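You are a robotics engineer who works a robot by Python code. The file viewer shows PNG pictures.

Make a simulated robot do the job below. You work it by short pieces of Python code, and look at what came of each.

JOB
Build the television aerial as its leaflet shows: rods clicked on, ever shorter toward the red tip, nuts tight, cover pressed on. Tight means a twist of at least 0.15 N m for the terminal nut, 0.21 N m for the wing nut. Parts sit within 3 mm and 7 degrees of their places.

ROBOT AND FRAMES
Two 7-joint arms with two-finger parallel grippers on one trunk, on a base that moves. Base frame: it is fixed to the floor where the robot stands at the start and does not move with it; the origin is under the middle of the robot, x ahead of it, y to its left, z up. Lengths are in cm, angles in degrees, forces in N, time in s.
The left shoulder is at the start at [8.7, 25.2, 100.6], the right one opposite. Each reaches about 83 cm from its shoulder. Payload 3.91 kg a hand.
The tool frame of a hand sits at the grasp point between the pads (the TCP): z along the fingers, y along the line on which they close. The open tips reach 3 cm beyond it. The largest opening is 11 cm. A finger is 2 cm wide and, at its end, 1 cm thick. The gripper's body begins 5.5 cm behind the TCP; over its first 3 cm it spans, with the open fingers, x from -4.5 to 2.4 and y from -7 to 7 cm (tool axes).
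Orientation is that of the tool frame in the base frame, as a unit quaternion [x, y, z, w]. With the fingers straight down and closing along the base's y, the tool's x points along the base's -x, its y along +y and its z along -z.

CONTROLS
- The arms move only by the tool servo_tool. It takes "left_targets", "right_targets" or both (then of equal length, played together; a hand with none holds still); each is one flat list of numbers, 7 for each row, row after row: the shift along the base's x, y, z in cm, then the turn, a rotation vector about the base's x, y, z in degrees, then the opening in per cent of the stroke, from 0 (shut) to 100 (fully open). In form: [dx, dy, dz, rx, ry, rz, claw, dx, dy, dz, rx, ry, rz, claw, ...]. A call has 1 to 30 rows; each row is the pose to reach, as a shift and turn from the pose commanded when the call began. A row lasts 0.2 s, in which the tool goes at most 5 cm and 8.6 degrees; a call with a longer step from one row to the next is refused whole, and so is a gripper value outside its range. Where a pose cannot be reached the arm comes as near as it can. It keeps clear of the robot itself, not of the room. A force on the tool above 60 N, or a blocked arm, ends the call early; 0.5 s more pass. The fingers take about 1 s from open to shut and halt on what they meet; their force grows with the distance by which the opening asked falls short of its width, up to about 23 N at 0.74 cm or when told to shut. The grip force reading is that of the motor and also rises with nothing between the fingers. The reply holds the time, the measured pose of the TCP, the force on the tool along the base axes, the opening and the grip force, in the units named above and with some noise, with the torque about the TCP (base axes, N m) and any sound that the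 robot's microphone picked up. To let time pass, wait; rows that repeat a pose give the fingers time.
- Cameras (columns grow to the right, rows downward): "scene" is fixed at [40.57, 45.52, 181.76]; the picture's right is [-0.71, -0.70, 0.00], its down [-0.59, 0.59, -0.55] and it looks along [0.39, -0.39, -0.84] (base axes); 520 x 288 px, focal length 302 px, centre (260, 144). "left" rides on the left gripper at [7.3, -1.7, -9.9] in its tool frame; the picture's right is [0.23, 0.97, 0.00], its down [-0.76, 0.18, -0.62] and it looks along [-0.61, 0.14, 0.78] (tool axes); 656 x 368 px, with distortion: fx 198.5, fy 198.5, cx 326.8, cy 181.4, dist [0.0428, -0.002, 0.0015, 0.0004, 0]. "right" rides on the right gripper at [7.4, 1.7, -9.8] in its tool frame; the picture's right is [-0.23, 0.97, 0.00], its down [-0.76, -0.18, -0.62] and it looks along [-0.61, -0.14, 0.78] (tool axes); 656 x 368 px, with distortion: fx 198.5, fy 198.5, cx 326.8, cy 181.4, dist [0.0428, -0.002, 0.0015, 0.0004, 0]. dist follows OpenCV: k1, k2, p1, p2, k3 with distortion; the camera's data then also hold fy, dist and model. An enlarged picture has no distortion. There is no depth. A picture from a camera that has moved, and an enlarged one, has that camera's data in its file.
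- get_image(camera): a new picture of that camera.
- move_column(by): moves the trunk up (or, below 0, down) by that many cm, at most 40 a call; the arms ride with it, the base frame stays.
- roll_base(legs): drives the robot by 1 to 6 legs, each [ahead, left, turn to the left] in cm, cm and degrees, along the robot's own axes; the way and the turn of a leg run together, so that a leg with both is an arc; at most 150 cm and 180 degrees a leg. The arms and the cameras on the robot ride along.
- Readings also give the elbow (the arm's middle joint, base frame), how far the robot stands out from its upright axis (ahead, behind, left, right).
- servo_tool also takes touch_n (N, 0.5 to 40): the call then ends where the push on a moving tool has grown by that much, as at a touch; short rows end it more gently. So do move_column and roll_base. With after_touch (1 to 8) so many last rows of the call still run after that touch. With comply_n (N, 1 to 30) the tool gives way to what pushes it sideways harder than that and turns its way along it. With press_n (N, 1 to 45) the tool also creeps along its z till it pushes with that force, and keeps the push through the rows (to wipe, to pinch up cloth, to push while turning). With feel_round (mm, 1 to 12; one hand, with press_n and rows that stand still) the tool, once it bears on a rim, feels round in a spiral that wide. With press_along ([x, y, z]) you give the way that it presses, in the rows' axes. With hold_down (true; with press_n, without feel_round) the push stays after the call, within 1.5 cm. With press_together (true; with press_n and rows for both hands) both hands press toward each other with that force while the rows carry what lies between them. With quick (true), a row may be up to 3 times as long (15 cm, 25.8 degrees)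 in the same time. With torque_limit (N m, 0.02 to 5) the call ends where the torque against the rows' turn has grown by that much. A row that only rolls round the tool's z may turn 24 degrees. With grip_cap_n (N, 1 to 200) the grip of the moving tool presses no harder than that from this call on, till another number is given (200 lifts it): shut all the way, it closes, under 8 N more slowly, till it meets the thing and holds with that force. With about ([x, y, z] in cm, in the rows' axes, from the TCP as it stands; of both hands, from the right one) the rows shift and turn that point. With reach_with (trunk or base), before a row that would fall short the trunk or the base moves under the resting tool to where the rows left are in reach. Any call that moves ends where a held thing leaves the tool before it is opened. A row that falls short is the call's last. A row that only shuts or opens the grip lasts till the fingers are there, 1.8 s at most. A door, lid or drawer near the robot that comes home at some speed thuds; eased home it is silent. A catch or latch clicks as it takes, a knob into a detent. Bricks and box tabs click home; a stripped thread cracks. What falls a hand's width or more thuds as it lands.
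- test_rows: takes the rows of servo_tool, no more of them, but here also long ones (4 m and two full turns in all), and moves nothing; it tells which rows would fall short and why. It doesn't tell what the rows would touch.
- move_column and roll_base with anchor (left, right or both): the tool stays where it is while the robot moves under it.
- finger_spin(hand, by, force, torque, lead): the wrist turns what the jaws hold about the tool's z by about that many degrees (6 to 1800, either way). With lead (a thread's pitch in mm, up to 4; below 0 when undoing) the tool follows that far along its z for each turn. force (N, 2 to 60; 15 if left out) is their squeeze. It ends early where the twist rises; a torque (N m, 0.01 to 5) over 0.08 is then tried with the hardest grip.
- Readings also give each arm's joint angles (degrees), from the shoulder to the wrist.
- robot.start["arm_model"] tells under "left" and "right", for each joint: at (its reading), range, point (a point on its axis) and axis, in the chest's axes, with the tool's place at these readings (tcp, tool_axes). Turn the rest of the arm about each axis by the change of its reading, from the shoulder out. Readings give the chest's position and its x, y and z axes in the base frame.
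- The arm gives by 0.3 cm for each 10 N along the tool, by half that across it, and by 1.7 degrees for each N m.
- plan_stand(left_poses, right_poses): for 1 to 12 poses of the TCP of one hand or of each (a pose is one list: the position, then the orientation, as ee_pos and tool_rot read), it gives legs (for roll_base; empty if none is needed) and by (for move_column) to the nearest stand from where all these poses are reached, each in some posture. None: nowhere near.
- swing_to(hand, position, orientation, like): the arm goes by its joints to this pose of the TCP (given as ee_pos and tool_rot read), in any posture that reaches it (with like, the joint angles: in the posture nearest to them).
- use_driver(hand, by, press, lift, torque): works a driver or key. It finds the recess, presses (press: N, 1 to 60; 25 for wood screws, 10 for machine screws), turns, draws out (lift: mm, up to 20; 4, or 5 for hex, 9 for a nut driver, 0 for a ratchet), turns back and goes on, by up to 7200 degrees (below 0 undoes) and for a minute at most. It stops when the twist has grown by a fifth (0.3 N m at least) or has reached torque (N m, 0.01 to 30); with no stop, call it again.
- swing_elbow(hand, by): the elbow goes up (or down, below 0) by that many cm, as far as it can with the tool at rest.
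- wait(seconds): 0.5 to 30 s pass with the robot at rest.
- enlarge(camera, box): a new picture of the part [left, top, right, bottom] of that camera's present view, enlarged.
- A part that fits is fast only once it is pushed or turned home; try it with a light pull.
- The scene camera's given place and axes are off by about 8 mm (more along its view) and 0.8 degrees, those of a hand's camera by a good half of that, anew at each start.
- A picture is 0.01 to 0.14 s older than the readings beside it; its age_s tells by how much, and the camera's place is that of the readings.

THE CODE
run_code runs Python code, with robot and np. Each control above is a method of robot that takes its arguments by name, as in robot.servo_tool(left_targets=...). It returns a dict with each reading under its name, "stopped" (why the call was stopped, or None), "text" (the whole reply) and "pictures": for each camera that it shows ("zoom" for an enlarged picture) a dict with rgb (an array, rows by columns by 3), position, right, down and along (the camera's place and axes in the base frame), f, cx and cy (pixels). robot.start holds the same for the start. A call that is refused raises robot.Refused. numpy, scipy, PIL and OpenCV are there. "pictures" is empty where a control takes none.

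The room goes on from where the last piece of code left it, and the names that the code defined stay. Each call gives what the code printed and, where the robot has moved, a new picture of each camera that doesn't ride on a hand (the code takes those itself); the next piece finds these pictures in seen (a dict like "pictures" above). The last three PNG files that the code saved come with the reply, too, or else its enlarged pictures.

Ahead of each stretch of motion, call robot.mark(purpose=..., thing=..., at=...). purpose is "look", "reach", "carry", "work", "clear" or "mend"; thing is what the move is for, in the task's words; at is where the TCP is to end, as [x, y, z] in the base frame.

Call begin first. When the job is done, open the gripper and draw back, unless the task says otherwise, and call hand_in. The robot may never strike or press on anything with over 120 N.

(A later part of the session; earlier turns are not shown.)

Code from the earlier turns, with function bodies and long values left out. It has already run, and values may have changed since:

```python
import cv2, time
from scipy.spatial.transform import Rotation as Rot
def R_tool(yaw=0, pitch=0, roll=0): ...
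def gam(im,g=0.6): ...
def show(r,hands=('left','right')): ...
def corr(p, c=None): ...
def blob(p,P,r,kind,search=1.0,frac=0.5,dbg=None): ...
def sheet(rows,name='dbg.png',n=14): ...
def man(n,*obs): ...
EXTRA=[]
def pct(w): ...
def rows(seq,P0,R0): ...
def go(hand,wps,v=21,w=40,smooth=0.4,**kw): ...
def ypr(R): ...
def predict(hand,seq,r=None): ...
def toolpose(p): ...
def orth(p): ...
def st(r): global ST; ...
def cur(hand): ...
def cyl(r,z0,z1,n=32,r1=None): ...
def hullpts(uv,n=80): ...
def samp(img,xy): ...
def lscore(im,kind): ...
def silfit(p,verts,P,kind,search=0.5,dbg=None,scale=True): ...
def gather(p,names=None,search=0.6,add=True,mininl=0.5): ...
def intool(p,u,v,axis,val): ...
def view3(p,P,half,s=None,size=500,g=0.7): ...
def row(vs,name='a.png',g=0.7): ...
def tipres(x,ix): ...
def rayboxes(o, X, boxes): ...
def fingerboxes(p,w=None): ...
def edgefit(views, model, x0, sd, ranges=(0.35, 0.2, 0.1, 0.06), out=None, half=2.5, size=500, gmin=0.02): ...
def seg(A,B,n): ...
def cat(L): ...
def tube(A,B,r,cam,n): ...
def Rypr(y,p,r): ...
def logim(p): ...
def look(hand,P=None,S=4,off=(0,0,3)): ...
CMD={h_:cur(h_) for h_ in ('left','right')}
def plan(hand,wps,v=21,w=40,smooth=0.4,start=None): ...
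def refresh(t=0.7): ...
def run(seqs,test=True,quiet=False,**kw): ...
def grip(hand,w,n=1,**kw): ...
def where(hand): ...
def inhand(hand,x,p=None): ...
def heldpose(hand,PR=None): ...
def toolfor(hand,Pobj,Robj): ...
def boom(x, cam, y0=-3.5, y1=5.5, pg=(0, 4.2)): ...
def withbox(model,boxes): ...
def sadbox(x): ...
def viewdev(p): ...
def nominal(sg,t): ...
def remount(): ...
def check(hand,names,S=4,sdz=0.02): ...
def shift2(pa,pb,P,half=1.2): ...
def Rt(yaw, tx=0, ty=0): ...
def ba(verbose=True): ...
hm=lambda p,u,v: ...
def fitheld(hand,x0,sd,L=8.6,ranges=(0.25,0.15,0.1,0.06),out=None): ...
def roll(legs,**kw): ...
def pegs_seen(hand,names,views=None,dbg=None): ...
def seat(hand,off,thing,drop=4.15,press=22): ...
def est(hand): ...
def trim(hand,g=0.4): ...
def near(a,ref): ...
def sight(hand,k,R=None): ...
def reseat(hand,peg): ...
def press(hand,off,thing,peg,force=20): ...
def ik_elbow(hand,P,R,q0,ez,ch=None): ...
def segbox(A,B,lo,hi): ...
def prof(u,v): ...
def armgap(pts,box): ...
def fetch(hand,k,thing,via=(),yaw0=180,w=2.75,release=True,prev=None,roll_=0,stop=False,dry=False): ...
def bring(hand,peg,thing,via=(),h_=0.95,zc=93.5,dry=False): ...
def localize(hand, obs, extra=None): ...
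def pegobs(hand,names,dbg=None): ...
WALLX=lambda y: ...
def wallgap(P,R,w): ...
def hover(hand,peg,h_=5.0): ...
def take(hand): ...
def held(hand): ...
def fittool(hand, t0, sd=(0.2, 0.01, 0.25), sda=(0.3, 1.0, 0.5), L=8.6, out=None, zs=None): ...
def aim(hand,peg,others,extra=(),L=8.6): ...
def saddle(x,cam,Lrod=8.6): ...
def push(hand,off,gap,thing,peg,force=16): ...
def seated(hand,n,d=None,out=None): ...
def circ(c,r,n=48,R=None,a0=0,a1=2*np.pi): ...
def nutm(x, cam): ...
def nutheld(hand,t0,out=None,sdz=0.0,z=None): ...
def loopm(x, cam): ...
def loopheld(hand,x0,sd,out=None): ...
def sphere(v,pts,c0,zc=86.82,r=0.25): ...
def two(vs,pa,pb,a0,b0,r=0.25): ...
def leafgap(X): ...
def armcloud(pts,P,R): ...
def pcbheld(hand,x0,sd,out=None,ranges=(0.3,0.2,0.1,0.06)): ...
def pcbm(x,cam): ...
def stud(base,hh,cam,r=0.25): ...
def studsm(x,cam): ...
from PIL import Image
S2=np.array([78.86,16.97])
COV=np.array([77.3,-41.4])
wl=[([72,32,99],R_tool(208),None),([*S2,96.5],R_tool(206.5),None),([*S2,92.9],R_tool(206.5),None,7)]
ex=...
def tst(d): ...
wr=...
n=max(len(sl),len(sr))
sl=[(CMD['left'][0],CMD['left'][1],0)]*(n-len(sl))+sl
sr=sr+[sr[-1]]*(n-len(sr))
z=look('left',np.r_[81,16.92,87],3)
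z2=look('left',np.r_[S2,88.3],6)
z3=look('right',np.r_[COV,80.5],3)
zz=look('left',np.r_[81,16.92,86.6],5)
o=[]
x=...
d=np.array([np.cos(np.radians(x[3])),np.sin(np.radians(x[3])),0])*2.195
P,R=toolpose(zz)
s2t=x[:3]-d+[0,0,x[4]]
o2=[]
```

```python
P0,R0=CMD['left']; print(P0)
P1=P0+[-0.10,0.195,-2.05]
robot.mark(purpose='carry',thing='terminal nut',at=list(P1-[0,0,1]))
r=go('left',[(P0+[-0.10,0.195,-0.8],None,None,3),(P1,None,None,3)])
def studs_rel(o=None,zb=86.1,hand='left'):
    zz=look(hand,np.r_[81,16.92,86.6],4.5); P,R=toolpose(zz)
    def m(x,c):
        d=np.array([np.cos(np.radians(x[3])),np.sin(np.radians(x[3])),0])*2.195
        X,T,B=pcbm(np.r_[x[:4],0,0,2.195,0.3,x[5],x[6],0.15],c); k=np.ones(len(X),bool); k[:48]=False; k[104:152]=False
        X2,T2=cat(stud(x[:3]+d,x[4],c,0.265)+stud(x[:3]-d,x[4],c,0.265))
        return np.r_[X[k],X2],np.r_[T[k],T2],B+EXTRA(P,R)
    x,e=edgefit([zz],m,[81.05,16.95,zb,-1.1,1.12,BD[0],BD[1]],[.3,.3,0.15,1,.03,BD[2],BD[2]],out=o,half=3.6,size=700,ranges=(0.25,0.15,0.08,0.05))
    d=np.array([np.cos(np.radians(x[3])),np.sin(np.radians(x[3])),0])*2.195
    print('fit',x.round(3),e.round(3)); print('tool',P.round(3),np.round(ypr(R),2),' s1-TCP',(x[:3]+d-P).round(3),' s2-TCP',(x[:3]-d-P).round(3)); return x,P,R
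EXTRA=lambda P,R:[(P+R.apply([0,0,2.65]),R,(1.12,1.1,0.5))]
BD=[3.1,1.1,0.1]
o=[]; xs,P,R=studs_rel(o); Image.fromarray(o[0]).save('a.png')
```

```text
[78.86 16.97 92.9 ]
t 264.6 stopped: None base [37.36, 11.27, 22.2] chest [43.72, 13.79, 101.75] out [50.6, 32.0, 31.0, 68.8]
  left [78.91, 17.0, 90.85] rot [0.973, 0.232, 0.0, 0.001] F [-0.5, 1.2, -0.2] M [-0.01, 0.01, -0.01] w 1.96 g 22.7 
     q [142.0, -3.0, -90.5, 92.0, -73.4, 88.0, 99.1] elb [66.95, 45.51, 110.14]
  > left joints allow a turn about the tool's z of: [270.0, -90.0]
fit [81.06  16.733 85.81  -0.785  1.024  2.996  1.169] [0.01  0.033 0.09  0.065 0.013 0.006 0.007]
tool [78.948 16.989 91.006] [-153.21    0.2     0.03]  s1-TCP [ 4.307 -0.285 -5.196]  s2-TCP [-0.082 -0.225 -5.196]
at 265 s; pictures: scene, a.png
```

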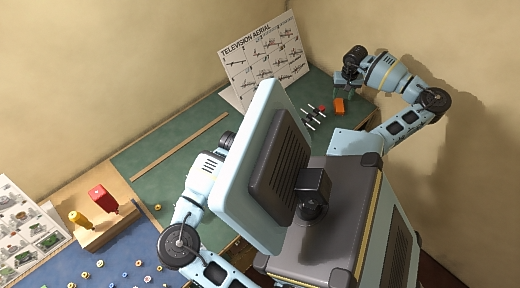

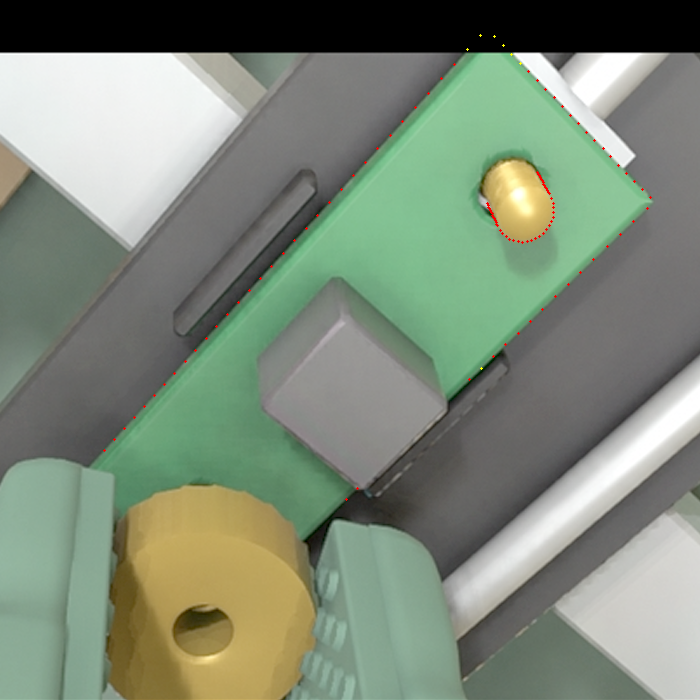

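```python
def asm(x,c,extra=[]):
    # x: centre(board top) 0:3, yaw, stud h, stud r, board off x,y,yaw, hl, hw, cube hx,hy,h
    Rb=Rypr(x[3],0,0); d=Rb.apply([2.195,0,0]); C=x[:3]+Rb.apply([x[6],x[7],0]); Rc=Rypr(x[3]+x[8],0,0); hl,hw,cx_,cy_,ch=x[9:14]
    S_=[]
    for s in(-1,1):
        S_+=[seg((-hl,s*hw,0 if s<0 else -0.15),(hl,s*hw,0 if s<0 else -0.15),40),seg((s*hl,-hw,0 if s<0 else -0.15),(s*hl,hw,0 if s<0 else -0.15),20)]
    S_+=[seg((-cx_,-cy_,ch),(cx_,-cy_,ch),14),seg((-cx_,-cy_,ch),(-cx_,cy_,ch),14),seg((-cx_,cy_,0),(cx_,cy_,0),14),seg((cx_,-cy_,0),(cx_,cy_,0),14)]
    X,T=cat(S_); X=C+Rc.apply(X); T=Rc.apply(T)
    X2,T2=cat(stud(x[:3]+d,x[4],c,x[5])+stud(x[:3]-d,x[4],c,x[5]))
    return np.r_[X,X2],np.r_[T,T2],[(C+[0,0,ch/2],Rc,(cx_-.03,cy_-.03,ch/2-.03))]+extra
def asmfit(z,x0,sd,o,extra=None):
    P,R=toolpose(z); ex_=(extra or EXTRA)(P,R)
    x,e=edgefit([z],lambda x,c:asm(x,c,ex_),x0,sd,out=o,half=3.6,size=650,ranges=(0.2,0.12,0.08,0.05))
    d=Rypr(x[3],0,0).apply([2.195,0,0]); print('fit',x.round(3),'\n   ',e.round(3)); print('tool',P.round(3),np.round(ypr(R),2),' s1-TCP',(x[:3]+d-P).round(3),' s2-TCP',(x[:3]-d-P).round(3)); return x
o=[]
xa=asmfit(zz,[81.068,16.955,86.13,-1.06,1.116,.266,0,0,0,2.95,1.14,.6,.7,.95],[.2,.2,.1,1,.05,.005,.05,.05,1,.1,.1,.05,.05,.1],o)
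zl=look('left',np.r_[80.5,16.92,86.8],4)
xb=asmfit(zl,xa,[.3,.3,.3,.3]+[0]*10,o)
Image.fromarray(np.hstack(o)).save('a.png')
```

```text
fit [81.068 16.957 86.17  -0.997  1.089  0.267 -0.062 -0.052  0.188  3.021  1.136  0.571  0.675  1.202] 
    [0.004 0.005 0.045 0.069 0.042 0.002 0.01  0.013 0.084 0.009 0.003 0.003 0.004 0.013]
tool [78.989 16.823 92.973] [-153.33    0.16    0.1 ]  s1-TCP [ 4.273  0.096 -6.803]  s2-TCP [-0.116  0.173 -6.803]
fit [81.11  16.924 86.191 -1.03   1.089  0.267 -0.062 -0.052  0.188  3.021  1.136  0.571  0.675  1.202] 
    [0.002 0.004 0.011 0.053 0.    0.    0.    0.    0.    0.    0.    0.    0.    0.   ]
tool [78.948 16.989 91.006] [-153.21    0.2     0.03]  s1-TCP [ 4.357 -0.104 -4.815]  s2-TCP [-0.032 -0.025 -4.815]
at 265 s; pictures: a.png
```

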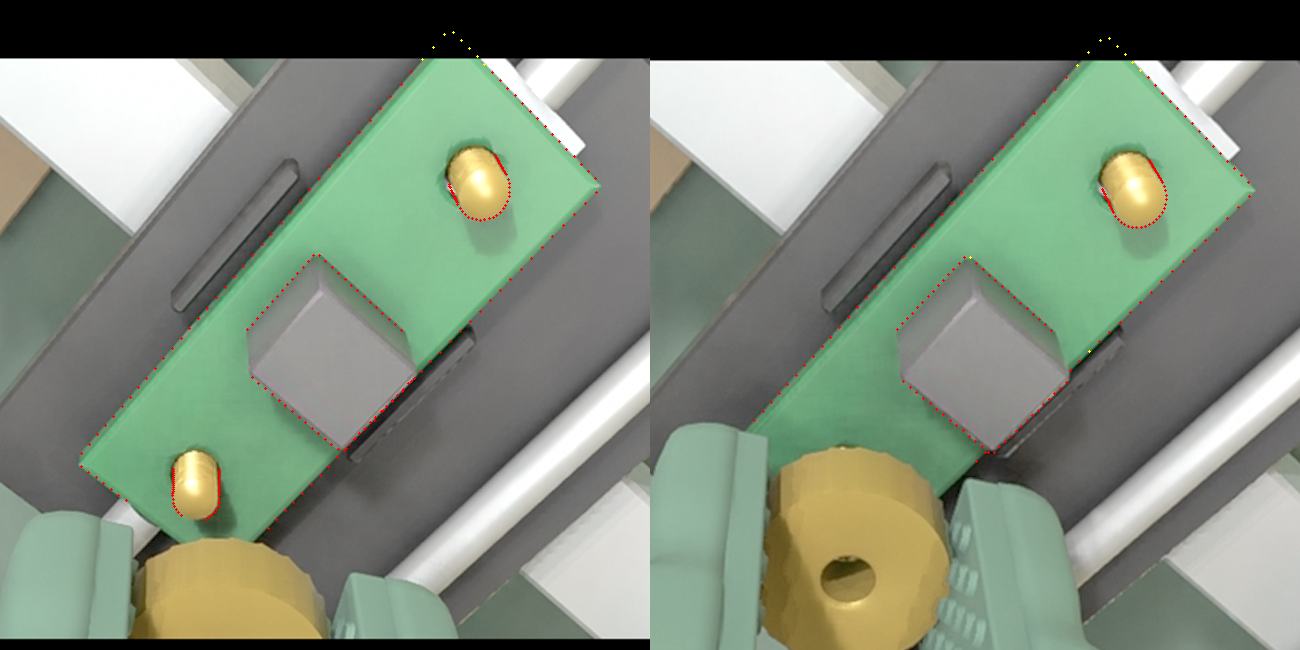

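```python
P0,R0=CMD['left']
robot.mark(purpose='carry',thing='terminal nut',at=list(P0-[0,0,1.0]))
r=run({'left':[(P0-[0,0,d],R0,0) for d in np.arange(0.2,1.61,0.175)]},touch_n=4)
o=[]; zl=look('left',np.r_[80.5,16.92,86.8],4); xb=asmfit(zl,xa,[.3,.3,.3,.3]+[0]*10,o); print(nutheld('left',[0,0,2.2],o,sdz=0.1).round(3))
Image.fromarray(np.hstack([o[0],cv2.resize(o[1],(650,650))])).save('a.png')
```

```text
t 266.4 stopped: stopped in row 7 (left hand): the force on the tool changed by as much as was asked; the commanded pose now lies on the row's line, as far along as the tool got base [37.36, 11.27, 22.2] chest [43.71, 13.79, 101.75] out [50.6, 32.0, 31.0, 68.8]
  left [78.93, 16.87, 90.01] rot [0.973, 0.232, 0.0, 0.0] F [1.0, -1.3, 0.2] M [0.01, 0.02, 0.0] w 1.96 g 22.7 
     q [141.3, -3.0, -91.2, 92.5, -74.1, 87.3, 99.4] elb [66.82, 45.65, 109.69]
  > left joints allow a turn about the tool's z of: [270.0, -90.0]
  > stopped in row 7 (left hand): the force on the tool changed by as much as was asked; the commanded pose now lies on the row's line, as far along as the tool got
fit [81.092 16.887 86.053 -0.98   1.089  0.267 -0.062 -0.052  0.188  3.021  1.136  0.571  0.675  1.202] 
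    [0.002 0.005 0.012 0.063 0.    0.    0.    0.    0.    0.    0.    0.    0.    0.   ]
tool [78.902 16.939 89.984] [-153.22    0.12   -0.05]  s1-TCP [ 4.385 -0.089 -3.931]  s2-TCP [-0.005 -0.014 -3.931]
[-0.05   0.021  2.257 -0.575 -0.923  1.071]
at 266 s; pictures: scene, a.png
```

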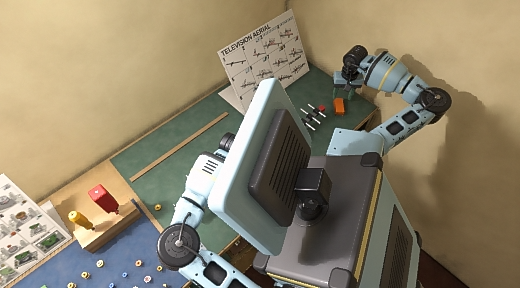

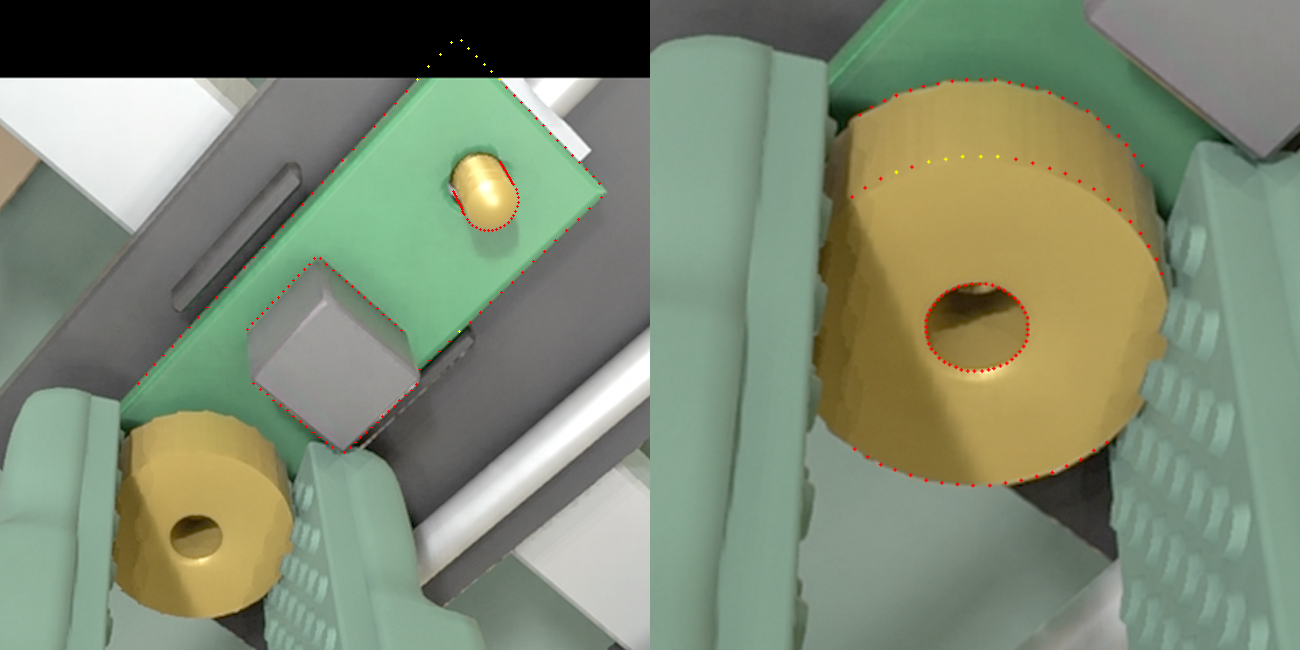

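```python
CMD['left']=(P0-[0,0,0.88],R0)
print(CMD['left'][0],est('left')[0])
robot.mark(purpose='work',thing='terminal nut',at=list(CMD['left'][0]))
rw=[]
for a in (13,26,39,52,52): rw+=[0,0,0,0,0,-a,0]
r=robot.servo_tool(left_targets=rw,press_n=4,torque_limit=0.12); st(r); show(r,['left'])
def nutstate(name='a.png',x0=None,hand='left'):
    o=[]; zl=look(hand,np.r_[80.5,16.92,86.8],4); xb=asmfit(zl,xa if x0 is None else x0,[.3,.3,.3,.3]+[0]*10,o); P,R=toolpose(zl)
    t=nutheld(hand,[0,0,2.25],o,sdz=0.15); print('nut in hand',t.round(3),' nut top over board',round(P[2]-t[2]-xb[2],3))
    Image.fromarray(np.hstack([o[0],cv2.resize(o[1],(650,650))])).save(name); return xb,P,R,t
_=nutstate()
```

```text
[78.76  17.165 89.97 ] [78.916 16.904 89.997]
t 267.6 stopped: None base [37.36, 11.27, 22.2] chest [43.7, 13.79, 101.75] out [49.5, 32.0, 31.0, 68.8]
  left [78.93, 16.87, 90.0] rot [0.975, -0.221, -0.001, -0.001] F [0.6, -0.1, 2.5] M [0.03, 0.05, 0.02] w 1.96 g 22.8 
     q [137.5, -3.1, -87.5, 92.4, -77.7, 91.3, 48.0] elb [67.5, 45.59, 107.7]
  > left joints allow a turn about the tool's z of: [220.0, -140.0]
fit [80.849 17.076 85.767 -1.233  1.089  0.267 -0.062 -0.052  0.188  3.021  1.136  0.571  0.675  1.202] 
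    [0.009 0.002 0.023 0.072 0.    0.    0.    0.    0.    0.    0.    0.    0.    0.   ]
tool [78.88  17.037 90.158] [154.38   0.07  -0.02]  s1-TCP [ 4.164 -0.008 -4.392]  s2-TCP [-0.225  0.087 -4.392]
nut in hand [-0.029  0.015  2.221  0.05  -0.235  1.065]  nut top over board 2.171
at 268 s; pictures: scene, a.png
```

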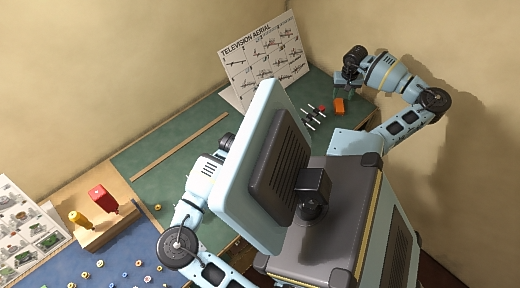

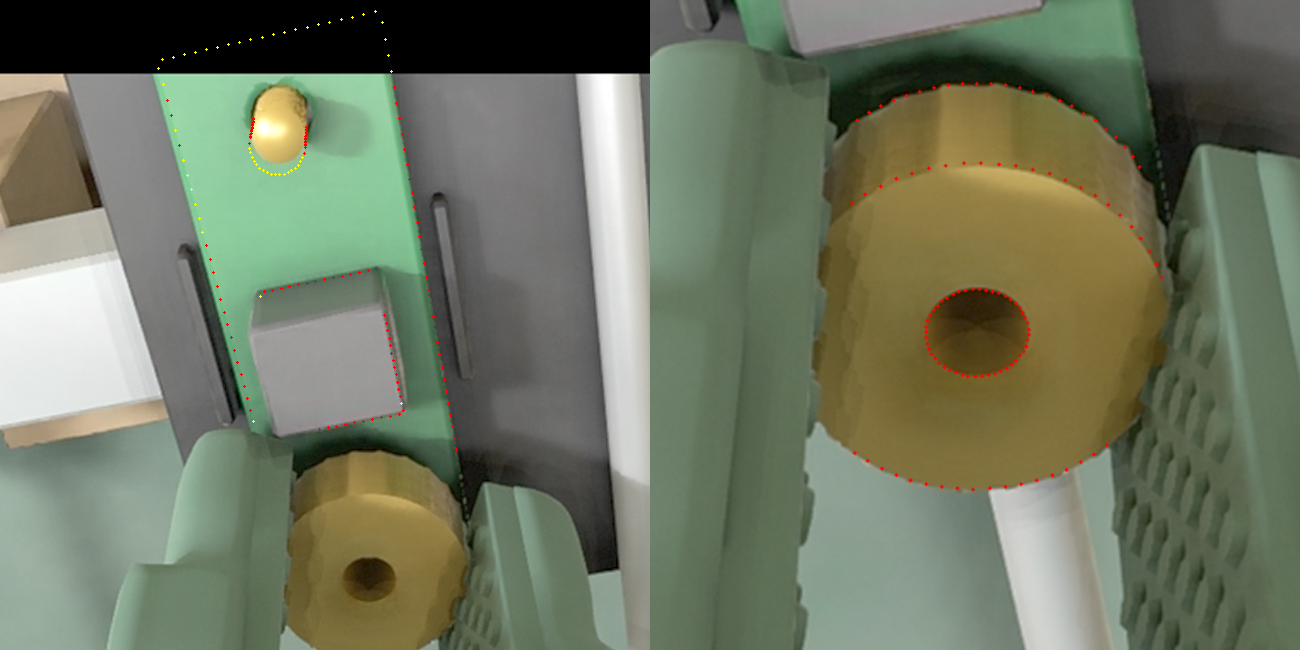

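```python
def asm(x,c,extra=[]):
    Rb=Rypr(x[3],0,0); d=Rb.apply([2.195,0,0]); C=x[:3]+Rb.apply([x[6],x[7],0]); Rc=Rypr(x[3]+x[8],0,0); hl,hw,cx_,cy_,ch=x[9:14]
    S_=[]; cl=np.array(c)-[81.05,16.93,0]
    for s in(-1,1):
        zy=-0.15 if s*cl[1]>1.14 else 0; zx=-0.15 if s*cl[0]>3.0 else 0
        S_+=[seg((-hl,s*hw,zy),(hl,s*hw,zy),40),seg((s*hl,-hw,zx),(s*hl,hw,zx),20)]
        zy=0 if s*cl[1]>0.68 else ch; zx=0 if s*cl[0]>0.58 else ch
        S_+=[seg((-cx_*.85,s*cy_,zy),(cx_*.85,s*cy_,zy),14),seg((s*cx_,-cy_*.85,zx),(s*cx_,cy_*.85,zx),14)]
    X,T=cat(S_); X=C+Rc.apply(X); T=Rc.apply(T)
    X2,T2=cat(sum([stud(x[:3]+s*d,x[4],c,x[5]) for s in STUDS],[]))
    return np.r_[X,X2],np.r_[T,T2],[(C+[0,0,ch/2],Rc,(cx_-.03,cy_-.03,ch/2-.03))]+extra
STUDS=[1,-1]
zm=look('left',np.r_[80.5,16.92,86.8],4)
o=[]; xm=asmfit(zm,np.r_[81.07,16.98,86.2,xa[3:13],1.0],[.3,.3,.3,.3]+[0]*7+[.03,.03,.15],o)
Image.fromarray(o[0]).save('b.png')
def cyc(n,A=52,w=2.8,turn=(20,40,52,52),dz=0.0):
    rw=[]; op=pct(w)
    for k in range(n):
        z0=-dz*k; z1=-dz*(k+1)
        rw+=[0,0,z0,0,0,0,op]
        for a in (20,40,A,A): rw+=[0,0,z0,0,0,a,op]
        rw+=[0,0,z0,0,0,A,0]
        for a in turn: rw+=[0,0,z0+(z1-z0)*a/A,0,0,A-a,0]
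    return rw
r=robot.servo_tool(left_targets=cyc(3),press_n=3,torque_limit=0.12); st(r); show(r,['left'])
_=nutstate(x0=xm)
```

```text
fit [80.923 17.074 86.115 -1.452  1.089  0.267 -0.062 -0.052  0.188  3.021  1.136  0.63   0.726  0.91 ] 
    [0.009 0.002 0.021 0.066 0.    0.    0.    0.    0.    0.    0.    0.007 0.003 0.029]
tool [78.88  17.037 90.158] [154.38   0.07  -0.02]  s1-TCP [ 4.237 -0.018 -4.043]  s2-TCP [-0.151  0.093 -4.043]
t 276.5 stopped: None base [37.36, 11.27, 22.2] chest [43.73, 13.77, 101.75] out [49.5, 32.0, 31.0, 68.8]
  left [78.9, 16.93, 89.82] rot [0.975, -0.221, 0.002, 0.001] F [2.9, -1.9, 1.7] M [-0.04, -0.06, 0.0] w 1.97 g 22.2 
     q [135.3, -3.1, -85.8, 92.7, -80.0, 93.0, 48.6] elb [67.78, 45.71, 106.56]
  > left joints allow a turn about the tool's z of: [220.0, -140.0]
fit [80.966 16.96  86.03  -1.744  1.089  0.267 -0.062 -0.052  0.188  3.021  1.136  0.63   0.726  0.91 ] 
    [0.008 0.002 0.018 0.08  0.    0.    0.    0.    0.    0.    0.    0.    0.    0.   ]
tool [78.958 16.875 89.771] [154.46  -0.17   0.07]  s1-TCP [ 4.202  0.018 -3.741]  s2-TCP [-0.186  0.152 -3.741]
nut in hand [ 0.182 -0.075  2.224 -0.766 -2.282  1.082]  nut top over board 1.517
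at 276 s; pictures: scene, b.png, a.png
```

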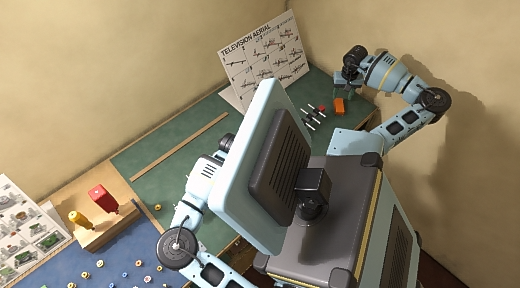

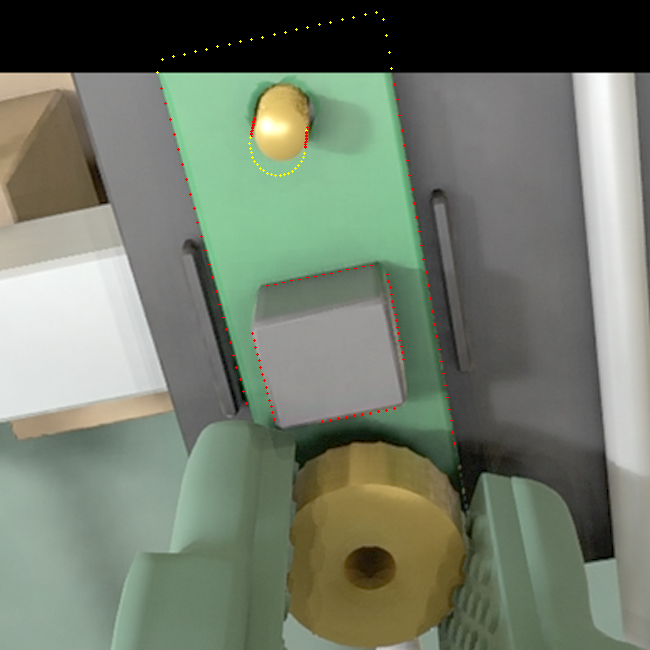

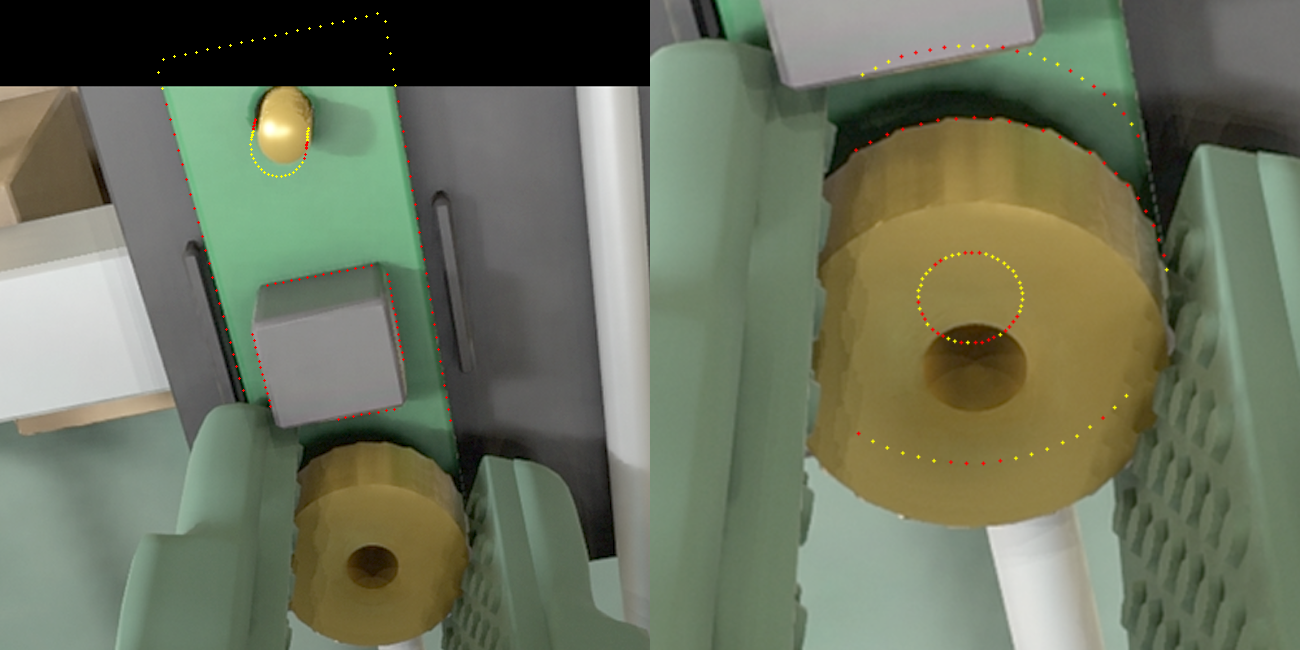

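```python
zn=look('left',np.r_[80.3,16.92,86.8],4)
def nutpts(top,c,r=1.07):
    a=np.arctan2(*(c-top)[1::-1]); I=Rot.identity()
    return [circ(top,r,72,I),circ(top,0.285,48,I),circ(top-[0,0,0.86],r+0.02,30,I,a-1.0,a+1.0)]
def asm2(x,c,nuts,extra=[]):
    # x: 0:3 centre, 3 yaw, 4 stud h,5 r, 6,7,8 board off, 9 hl,10 hw,11,12,13 cube, 14,15 cube off ; nuts {side:top height}
    Rb=Rypr(x[3],0,0); d=Rb.apply([2.195,0,0]); C=x[:3]+Rb.apply([x[6],x[7],0]); Rc=Rypr(x[3]+x[8],0,0); hl,hw,cx_,cy_,ch=x[9:14]
    S_=[]; cl=np.array(c)-[81.05,16.93,0]; K=np.array([x[14],x[15],0])
    for s in(-1,1):
        zy=-0.15 if s*cl[1]>1.14 else 0; zx=-0.15 if s*cl[0]>3.0 else 0
        S_+=[seg((-hl,s*hw,zy),(hl,s*hw,zy),40),seg((s*hl,-hw,zx),(s*hl,hw,zx),20)]
        zy=0 if s*cl[1]>0.68 else ch; zx=0 if s*cl[0]>0.58 else ch
        S_+=[seg(K+(-cx_*.85,s*cy_,zy),K+(cx_*.85,s*cy_,zy),14),seg(K+(s*cx_,-cy_*.85,zx),K+(s*cx_,cy_*.85,zx),14)]
    X,T=cat(S_); X=C+Rc.apply(X); T=Rc.apply(T); B=[(C+K+[0,0,ch/2],Rc,(cx_-.03,cy_-.03,ch/2-.03))]+extra; S2_=[]
    for s in(1,-1):
        if s in nuts:
            top=x[:3]+s*d+[0,0,nuts[s]]; S2_+=nutpts(top,c); B+=[(top-[0,0,0.45],Rypr(a,0,0),(0.72,0.72,0.41)) for a in(0,22,45,67)]
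        else: S2_+=stud(x[:3]+s*d,x[4],c,x[5])
    X2,T2=cat(S2_); return np.r_[X,X2],np.r_[T,T2],B
VV=[zz,zl,zm,zn]; CP=[corr(p)['position'] for p in VV]
def mj(x,c):
    i=int(np.argmin([np.linalg.norm(c-p) for p in CP])); y=x[:16].copy(); 
    if i: y[:4]+=x[16+5*(i-1):20+5*(i-1)]
    P,R=toolpose(VV[i])
    return asm2(y,c,{-1:x[20+5*(i-1)]} if i>=2 else {},EXTRA(P,R) if i<2 else [])
x0=np.r_[81.068,16.957,86.15,-1,1.09,.267,-.06,-.05,0,3.02,1.136,.6,.7,1.0,0,0, 0.04,-0.03,0.02,0,0, -0.03,0.05,0.1,0,1.75, 0,-0.06,0,0,1.72]
sd=np.r_[.2,.2,.1,1,.05,.005,.05,.05,1,.1,.1,.05,.05,.15,.1,.05, .15,.15,.15,.3,0, .15,.15,.15,.3,.2, .15,.15,.15,.3,.2]
o=[]; xj,e=edgefit(VV,mj,x0,sd,out=o,half=3.6,size=520,ranges=(0.2,0.12,0.08,0.05)); print(xj[:16].round(3)); print(xj[16:].reshape(3,5).round(3)); print(e.round(3))
Image.fromarray(np.vstack([np.hstack(o[:2]),np.hstack(o[2:])])).save('a.png')
```

```text
[81.067 16.953 86.367 -0.972  0.882  0.266 -0.026  0.015  0.072  2.995  1.121  0.575  0.69   1.088 -0.005 -0.022]
[[ 0.026 -0.064 -0.13   0.015  0.   ]
 [-0.015  0.034  0.009 -0.242  1.573]
 [-0.005 -0.089 -0.146 -0.11   1.582]]
[0.003 0.004 0.014 0.047 0.007 0.001 0.003 0.002 0.047 0.004 0.001 0.002 0.002 0.009 0.003 0.002 0.003 0.006 0.015 0.078 0.    0.007 0.005 0.018 0.058 0.01
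 0.007 0.005 0.019 0.061 0.011]
at 276 s; pictures: a.png
```

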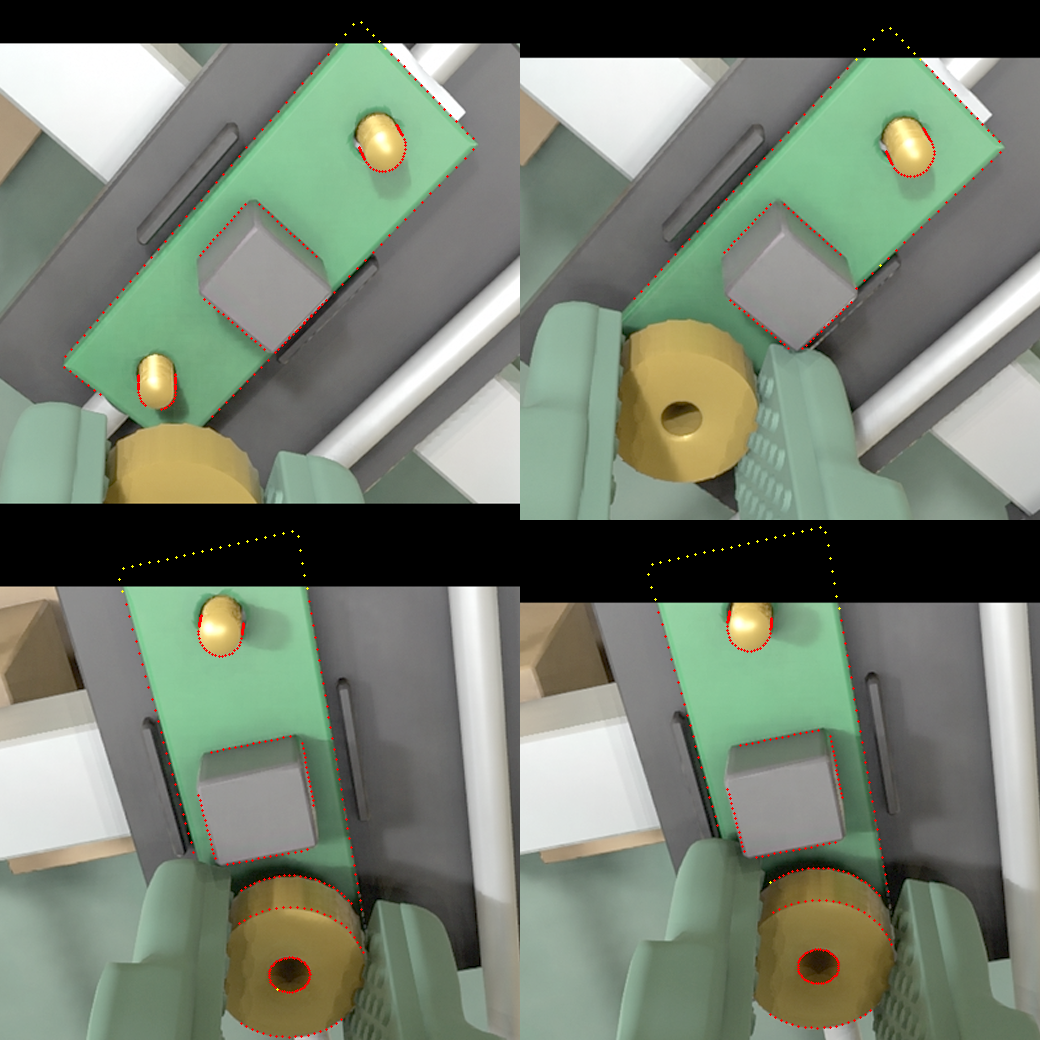

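```python
XS=xj[:16].copy(); XS[2]=86.3
def nuth(h0,side=-1,name='a.png',other=None,hand='left'):
    z=look(hand,np.r_[81.05+side*0.8,16.92,86.8],4); P,R=toolpose(z); o=[]
    def m(x,c):
        nuts={side:x[4]}
        if other: nuts[-side]=other
        return asm2(np.r_[x[:4],XS[4:]],c,nuts)
    x,e=edgefit([z],m,np.r_[XS[:4],h0],[.15,.15,.15,.3,.2],out=o,half=3.6,size=650,ranges=(0.2,0.12,0.08,0.05))
    d=Rypr(x[3],0,0).apply([2.195,0,0]); print('fit',x.round(3),e.round(3),'stud-TCP',(x[:3]+side*d-P).round(3),'yaw',round(ypr(R)[0],1))
    Image.fromarray(o[0]).save(name); return x,P,z
def cyc2(n,up=0.0,push=0.17,dz=0.0,A=52,w=2.8,xy=(0,0),turn=(8,30,52,52)):
    rw=[]; op=pct(w)
    for k in range(n):
        z0=up-dz*k
        rw+=[*xy,z0,0,0,0,op]
        for a in (20,40,A,A): rw+=[*xy,z0,0,0,a,op]
        rw+=[*xy,z0,0,0,A,0]
        for a in turn: rw+=[*xy,z0-push,0,0,A-a,0]
    return rw
r=robot.servo_tool(left_targets=cyc2(3,up=0.25,push=0.22,xy=(-0.0,-0.03)),torque_limit=0.12); st(r); show(r,['left'])
x,P,z=nuth(1.55)
```

```text
t 284.1 stopped: None base [37.37, 11.27, 22.2] chest [43.69, 13.77, 101.78] out [49.5, 32.0, 31.0, 68.8]
  left [78.91, 17.09, 89.87] rot [0.976, -0.218, 0.003, 0.0] F [2.3, -1.9, 6.7] M [0.02, 0.04, 0.02] w 1.97 g 22.9 
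     q [134.9, -3.1, -85.3, 92.8, -80.6, 93.5, 49.1] elb [67.66, 45.55, 106.57]
  > left joints allow a turn about the tool's z of: [220.0, -140.0]
fit [81.136 16.918 86.221 -1.095  1.56 ] [0.006 0.002 0.015 0.04  0.007] stud-TCP [-0.067  0.024 -3.685] yaw 154.7
at 284 s; pictures: scene, a.png
```

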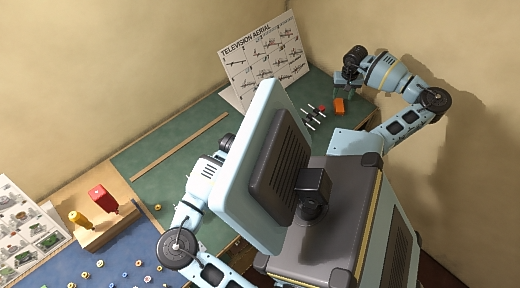

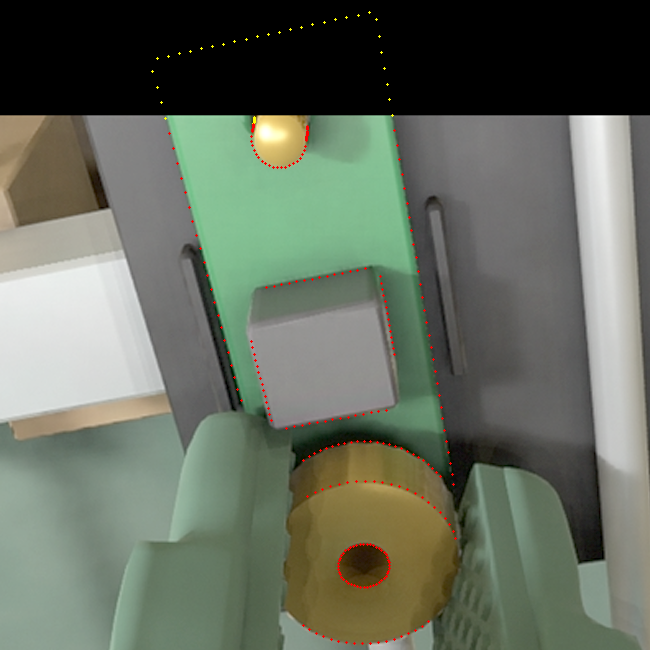

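```python
robot.mark(purpose='work',thing='terminal nut (light pull to check the thread)',at=[78.9,17.0,90.1])
r=robot.servo_tool(left_targets=[0,0,0.42,0,0,0,0]*4); st(r); show(r,['left'])
x,P,z=nuth(1.6)
```

```text
t 285.0 stopped: None base [37.36, 11.27, 22.2] chest [43.74, 13.77, 101.78] out [49.5, 32.0, 31.0, 68.8]
  left [78.91, 17.09, 89.87] rot [0.976, -0.218, 0.003, 0.0] F [2.3, -2.3, -1.6] M [-0.05, -0.04, 0.03] w 1.96 g 23.2 
     q [135.0, -3.1, -85.3, 92.9, -80.5, 93.5, 49.1] elb [67.66, 45.55, 106.57]
  > left joints allow a turn about the tool's z of: [220.0, -140.0]
fit [81.134 16.925 86.213 -1.109  1.562] [0.006 0.002 0.015 0.039 0.007] stud-TCP [-0.068  0.025 -3.686] yaw 154.7
at 285 s; pictures: scene, a.png
```

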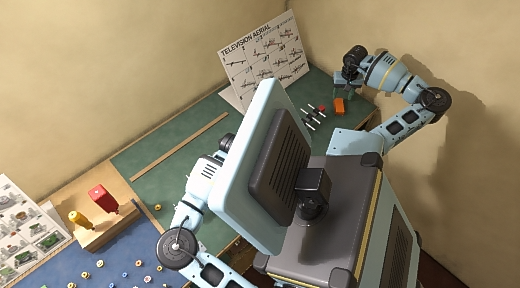

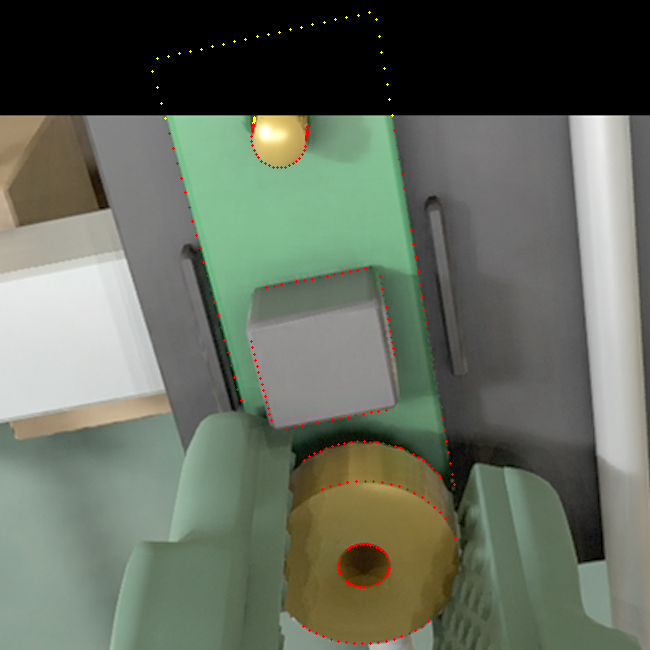

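```python
r=robot.servo_tool(left_targets=[0,0,0.22,0,0,0,0]*4); st(r); show(r,['left'])
x,P,z=nuth(1.6)
```

```text
t 285.9 stopped: None base [37.36, 11.27, 22.2] chest [43.77, 13.77, 101.77] out [49.5, 31.9, 31.0, 68.8]
  left [78.92, 17.09, 89.87] rot [0.976, -0.219, 0.003, 0.0] F [2.0, -2.4, -8.1] M [-0.05, -0.1, 0.02] w 1.96 g 23.0 
     q [135.0, -3.1, -85.2, 92.9, -80.5, 93.5, 49.1] elb [67.66, 45.55, 106.57]
  > left joints allow a turn about the tool's z of: [220.0, -140.0]
fit [81.131 16.921 86.227 -1.117  1.557] [0.006 0.002 0.015 0.039 0.007] stud-TCP [-0.069  0.026 -3.681] yaw 154.7
at 286 s; pictures: scene, a.png
```

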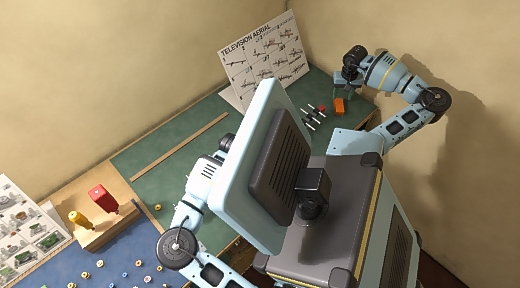

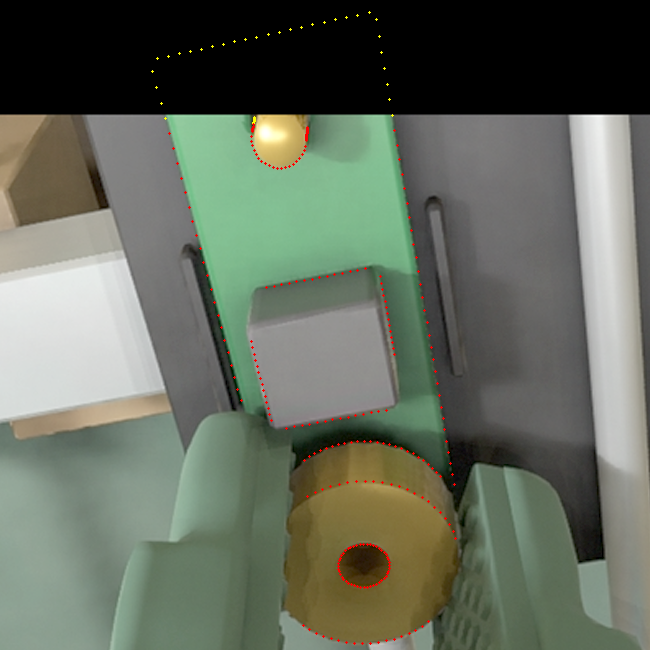

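```python
def strokes(n,a0,a1,sh=(0,0,0),wo=2.8,wc=1.75,first=True):
    # a0: roll (from the present pose) at which a stroke starts, a1: where it ends
    rw=[]; op=pct(wo); cl=pct(wc); sh=list(sh); a=0
    def ramp(p,q):
        d=q-p; k=max(1,int(np.ceil((abs(d)+10)/24))); s=np.r_[np.full(k-1,1.0),0.6]; return p+d*np.cumsum(s)/s.sum()
    for k in range(n):
        moved=k==0 and np.any(sh)
        rw+=[*([0,0,0] if moved else sh),0,0,a,op]
        if moved: a=np.sign(a0)*min(8,abs(a0)); rw+=[*sh,0,0,a,op]
        for b in ramp(a,a0): rw+=[*sh,0,0,b,op]
        rw+=[*sh,0,0,a0,cl]
        for b in ramp(a0,a1): rw+=[*sh,0,0,b,cl]
        a=a1
    return [float(v) for v in rw]
u=lambda th:np.array([np.cos(np.radians(th)),np.sin(np.radians(th)),0])
ab=0.5*u(-25.3); sh=np.array([-0.035,-0.01,-0.17])-ab
rw=strokes(3,24.2+41,24.2-41,sh); print(len(rw)/7); print(np.array(rw).reshape(-1,7).round(1)[:,[0,2,5,6]].T)
robot.mark(purpose='work',thing='terminal nut',at=[78.5,17.3,90.0])
r=robot.servo_tool(left_targets=rw,about=ab.tolist(),torque_limit=0.1); st(r); show(r,['left'])
x,P,z=nuth(1.5)
```

```text
30.0
[[  0.   -0.5  -0.5  -0.5  -0.5  -0.5  -0.5  -0.5  -0.5  -0.5  -0.5  -0.5  -0.5  -0.5  -0.5  -0.5  -0.5  -0.5  -0.5  -0.5  -0.5  -0.5  -0.5  -0.5  -0.5  -0.5
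   -0.5  -0.5  -0.5  -0.5]
 [  0.   -0.2  -0.2  -0.2  -0.2  -0.2  -0.2  -0.2  -0.2  -0.2  -0.2  -0.2  -0.2  -0.2  -0.2  -0.2  -0.2  -0.2  -0.2  -0.2  -0.2  -0.2  -0.2  -0.2  -0.2  -0.2
   -0.2  -0.2  -0.2  -0.2]
 [  0.    8.   30.   52.   65.2  65.2  42.4  19.6  -3.1 -16.8 -16.8   6.   28.8  51.5  65.2  65.2  42.4  19.6  -3.1 -16.8 -16.8   6.   28.8  51.5  65.2  65.2
   42.4  19.6  -3.1 -16.8]
 [ 25.5  25.5  25.5  25.5  25.5  15.9  15.9  15.9  15.9  15.9  25.5  25.5  25.5  25.5  25.5  15.9  15.9  15.9  15.9  15.9  25.5  25.5  25.5  25.5  25.5  15.9
   15.9  15.9  15.9  15.9]]
t 295.2 stopped: None base [37.36, 11.27, 22.2] chest [43.74, 13.81, 102.06] out [48.2, 31.9, 30.9, 68.8]
  left [78.46, 17.31, 90.11] rot [0.933, -0.361, 0.0, 0.0] F [0.4, 1.1, 0.2] M [-0.02, -0.06, 0.01] w 2.1 g 9.1 
     q [132.9, -2.5, -83.5, 93.9, -81.9, 95.5, 32.6] elb [67.63, 46.09, 105.57]
  > left joints allow a turn about the tool's z of: [200.0, -140.0]
fit [80.968 16.972 86.244 -1.079  1.475] [0.004 0.003 0.013 0.056 0.008] stud-TCP [ 0.38  -0.349 -3.788] yaw 137.6
at 295 s; pictures: scene, a.png
```

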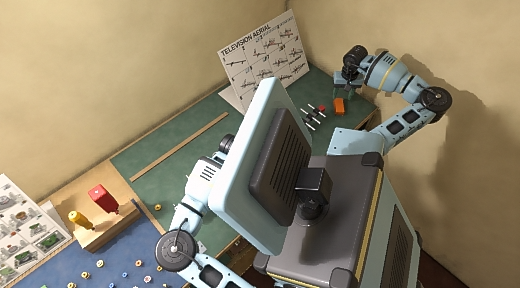

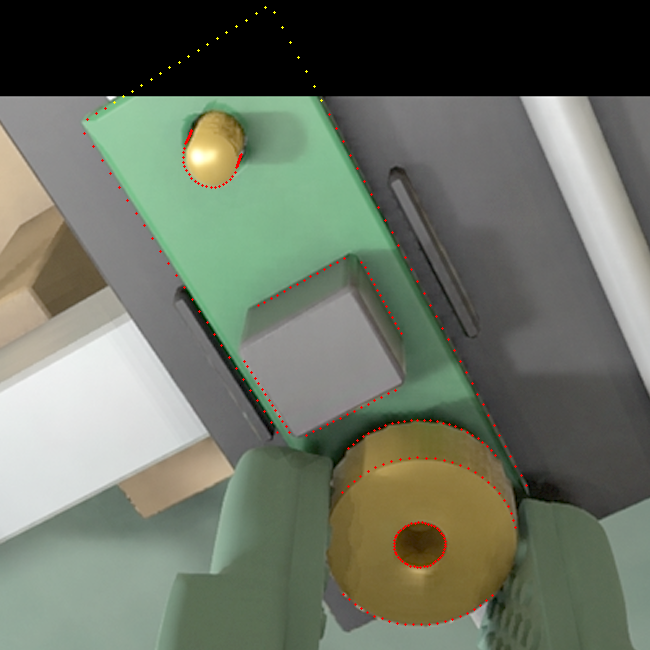

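```python
def rundown(ncalls,h,side=-1,thend=-42.2,A=82,off=0.5,other=None,tq=0.1,dz=-0.08):
    for k in range(ncalls):
        ab=-side*off*u(thend)
        rw=strokes(3,A,0); a=np.array(rw).reshape(-1,7)
        # follow the thread: sink in the slow last row of each return
        rw2=[]; zc=0
        for i,row_ in enumerate(a):
            if i%10==4: zc+=dz/3
            row_[2]=zc
        try: r=robot.servo_tool(left_targets=a.ravel().tolist(),about=ab.tolist(),torque_limit=tq)
        except robot.Refused as e:
            print('refused',e); return None
        st(r); print(r['time_s'],r['stopped'],r['left_ft_force'],r['left_moment'],r['left_width'],r['left_grip_force'],[l for l in r['text'].split('\n') if 'sound' in l or 'crack' in l])
        x,P,z=nuth(h-0.08,side,other=other); h=x[4]
        if r['stopped']: show(r,['left']); break
    return h
h=rundown(2,1.475)
```

```text
304.0 None [3.8, -1.4, 0.1] [-0.01, -0.07, 0.03] 1.97 6.8 []
fit [81.034 16.954 86.393 -1.33   1.418] [0.004 0.003 0.013 0.058 0.008] stud-TCP [ 0.347 -0.293 -3.771] yaw 137.4
313.5 None [-1.6, -0.1, -2.9] [0.02, 0.01, -0.04] 2.12 11.5 []
fit [81.07  17.043 86.274 -1.113  1.37 ] [0.004 0.003 0.013 0.057 0.008] stud-TCP [ 0.396 -0.353 -3.694] yaw 137.5
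at 314 s; pictures: scene, a.png
```

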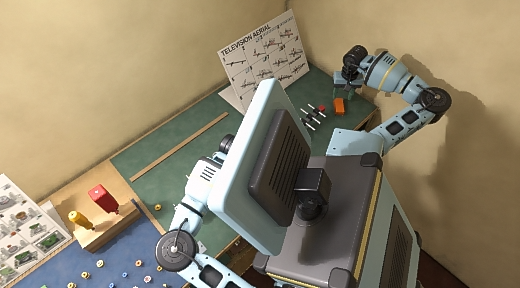

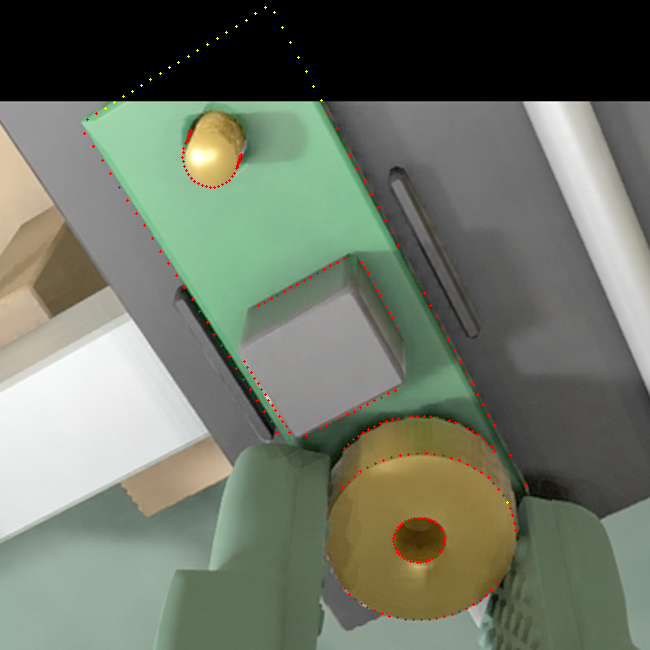

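```python
h=rundown(4,h+0.03,dz=-0.06)
```

```text
322.9 None [0.1, 1.1, 2.1] [0.03, 0.05, -0.03] 2.1 11.0 []
fit [81.144 16.833 86.278 -1.121  1.322] [0.004 0.003 0.014 0.058 0.008] stud-TCP [ 0.384 -0.348 -3.774] yaw 137.6
331.5 stopped in row 29 (left hand): the torque grew by the amount asked; the commanded pose is now the measured one [0.7, 0.4, -0.3] [0.01, -0.04, -0.04] 2.13 11.1 []
fit [81.081 16.897 86.248 -1.282  1.332] [0.004 0.003 0.013 0.054 0.008] stud-TCP [ 0.465  0.109 -3.637] yaw -165.7
t 331.5 stopped: stopped in row 29 (left hand): the torque grew by the amount asked; the commanded pose is now the measured one base [37.36, 11.27, 22.2] chest [43.67, 13.82, 102.12] out [50.3, 32.0, 31.0, 68.8]
  left [78.31, 16.78, 89.84] rot [0.992, 0.125, 0.0, 0.0] F [0.7, 0.4, -0.3] M [0.01, -0.04, -0.04] w 2.13 g 11.1 
     q [134.8, -3.1, -85.7, 93.6, -80.2, 93.2, 89.4] elb [67.44, 45.5, 106.48]
  > left joints allow a turn about the tool's z of: [260.0, -100.0]
  > stopped in row 29 (left hand): the torque grew by the amount asked; the commanded pose is now the measured one
at 332 s; pictures: scene, a.png
```

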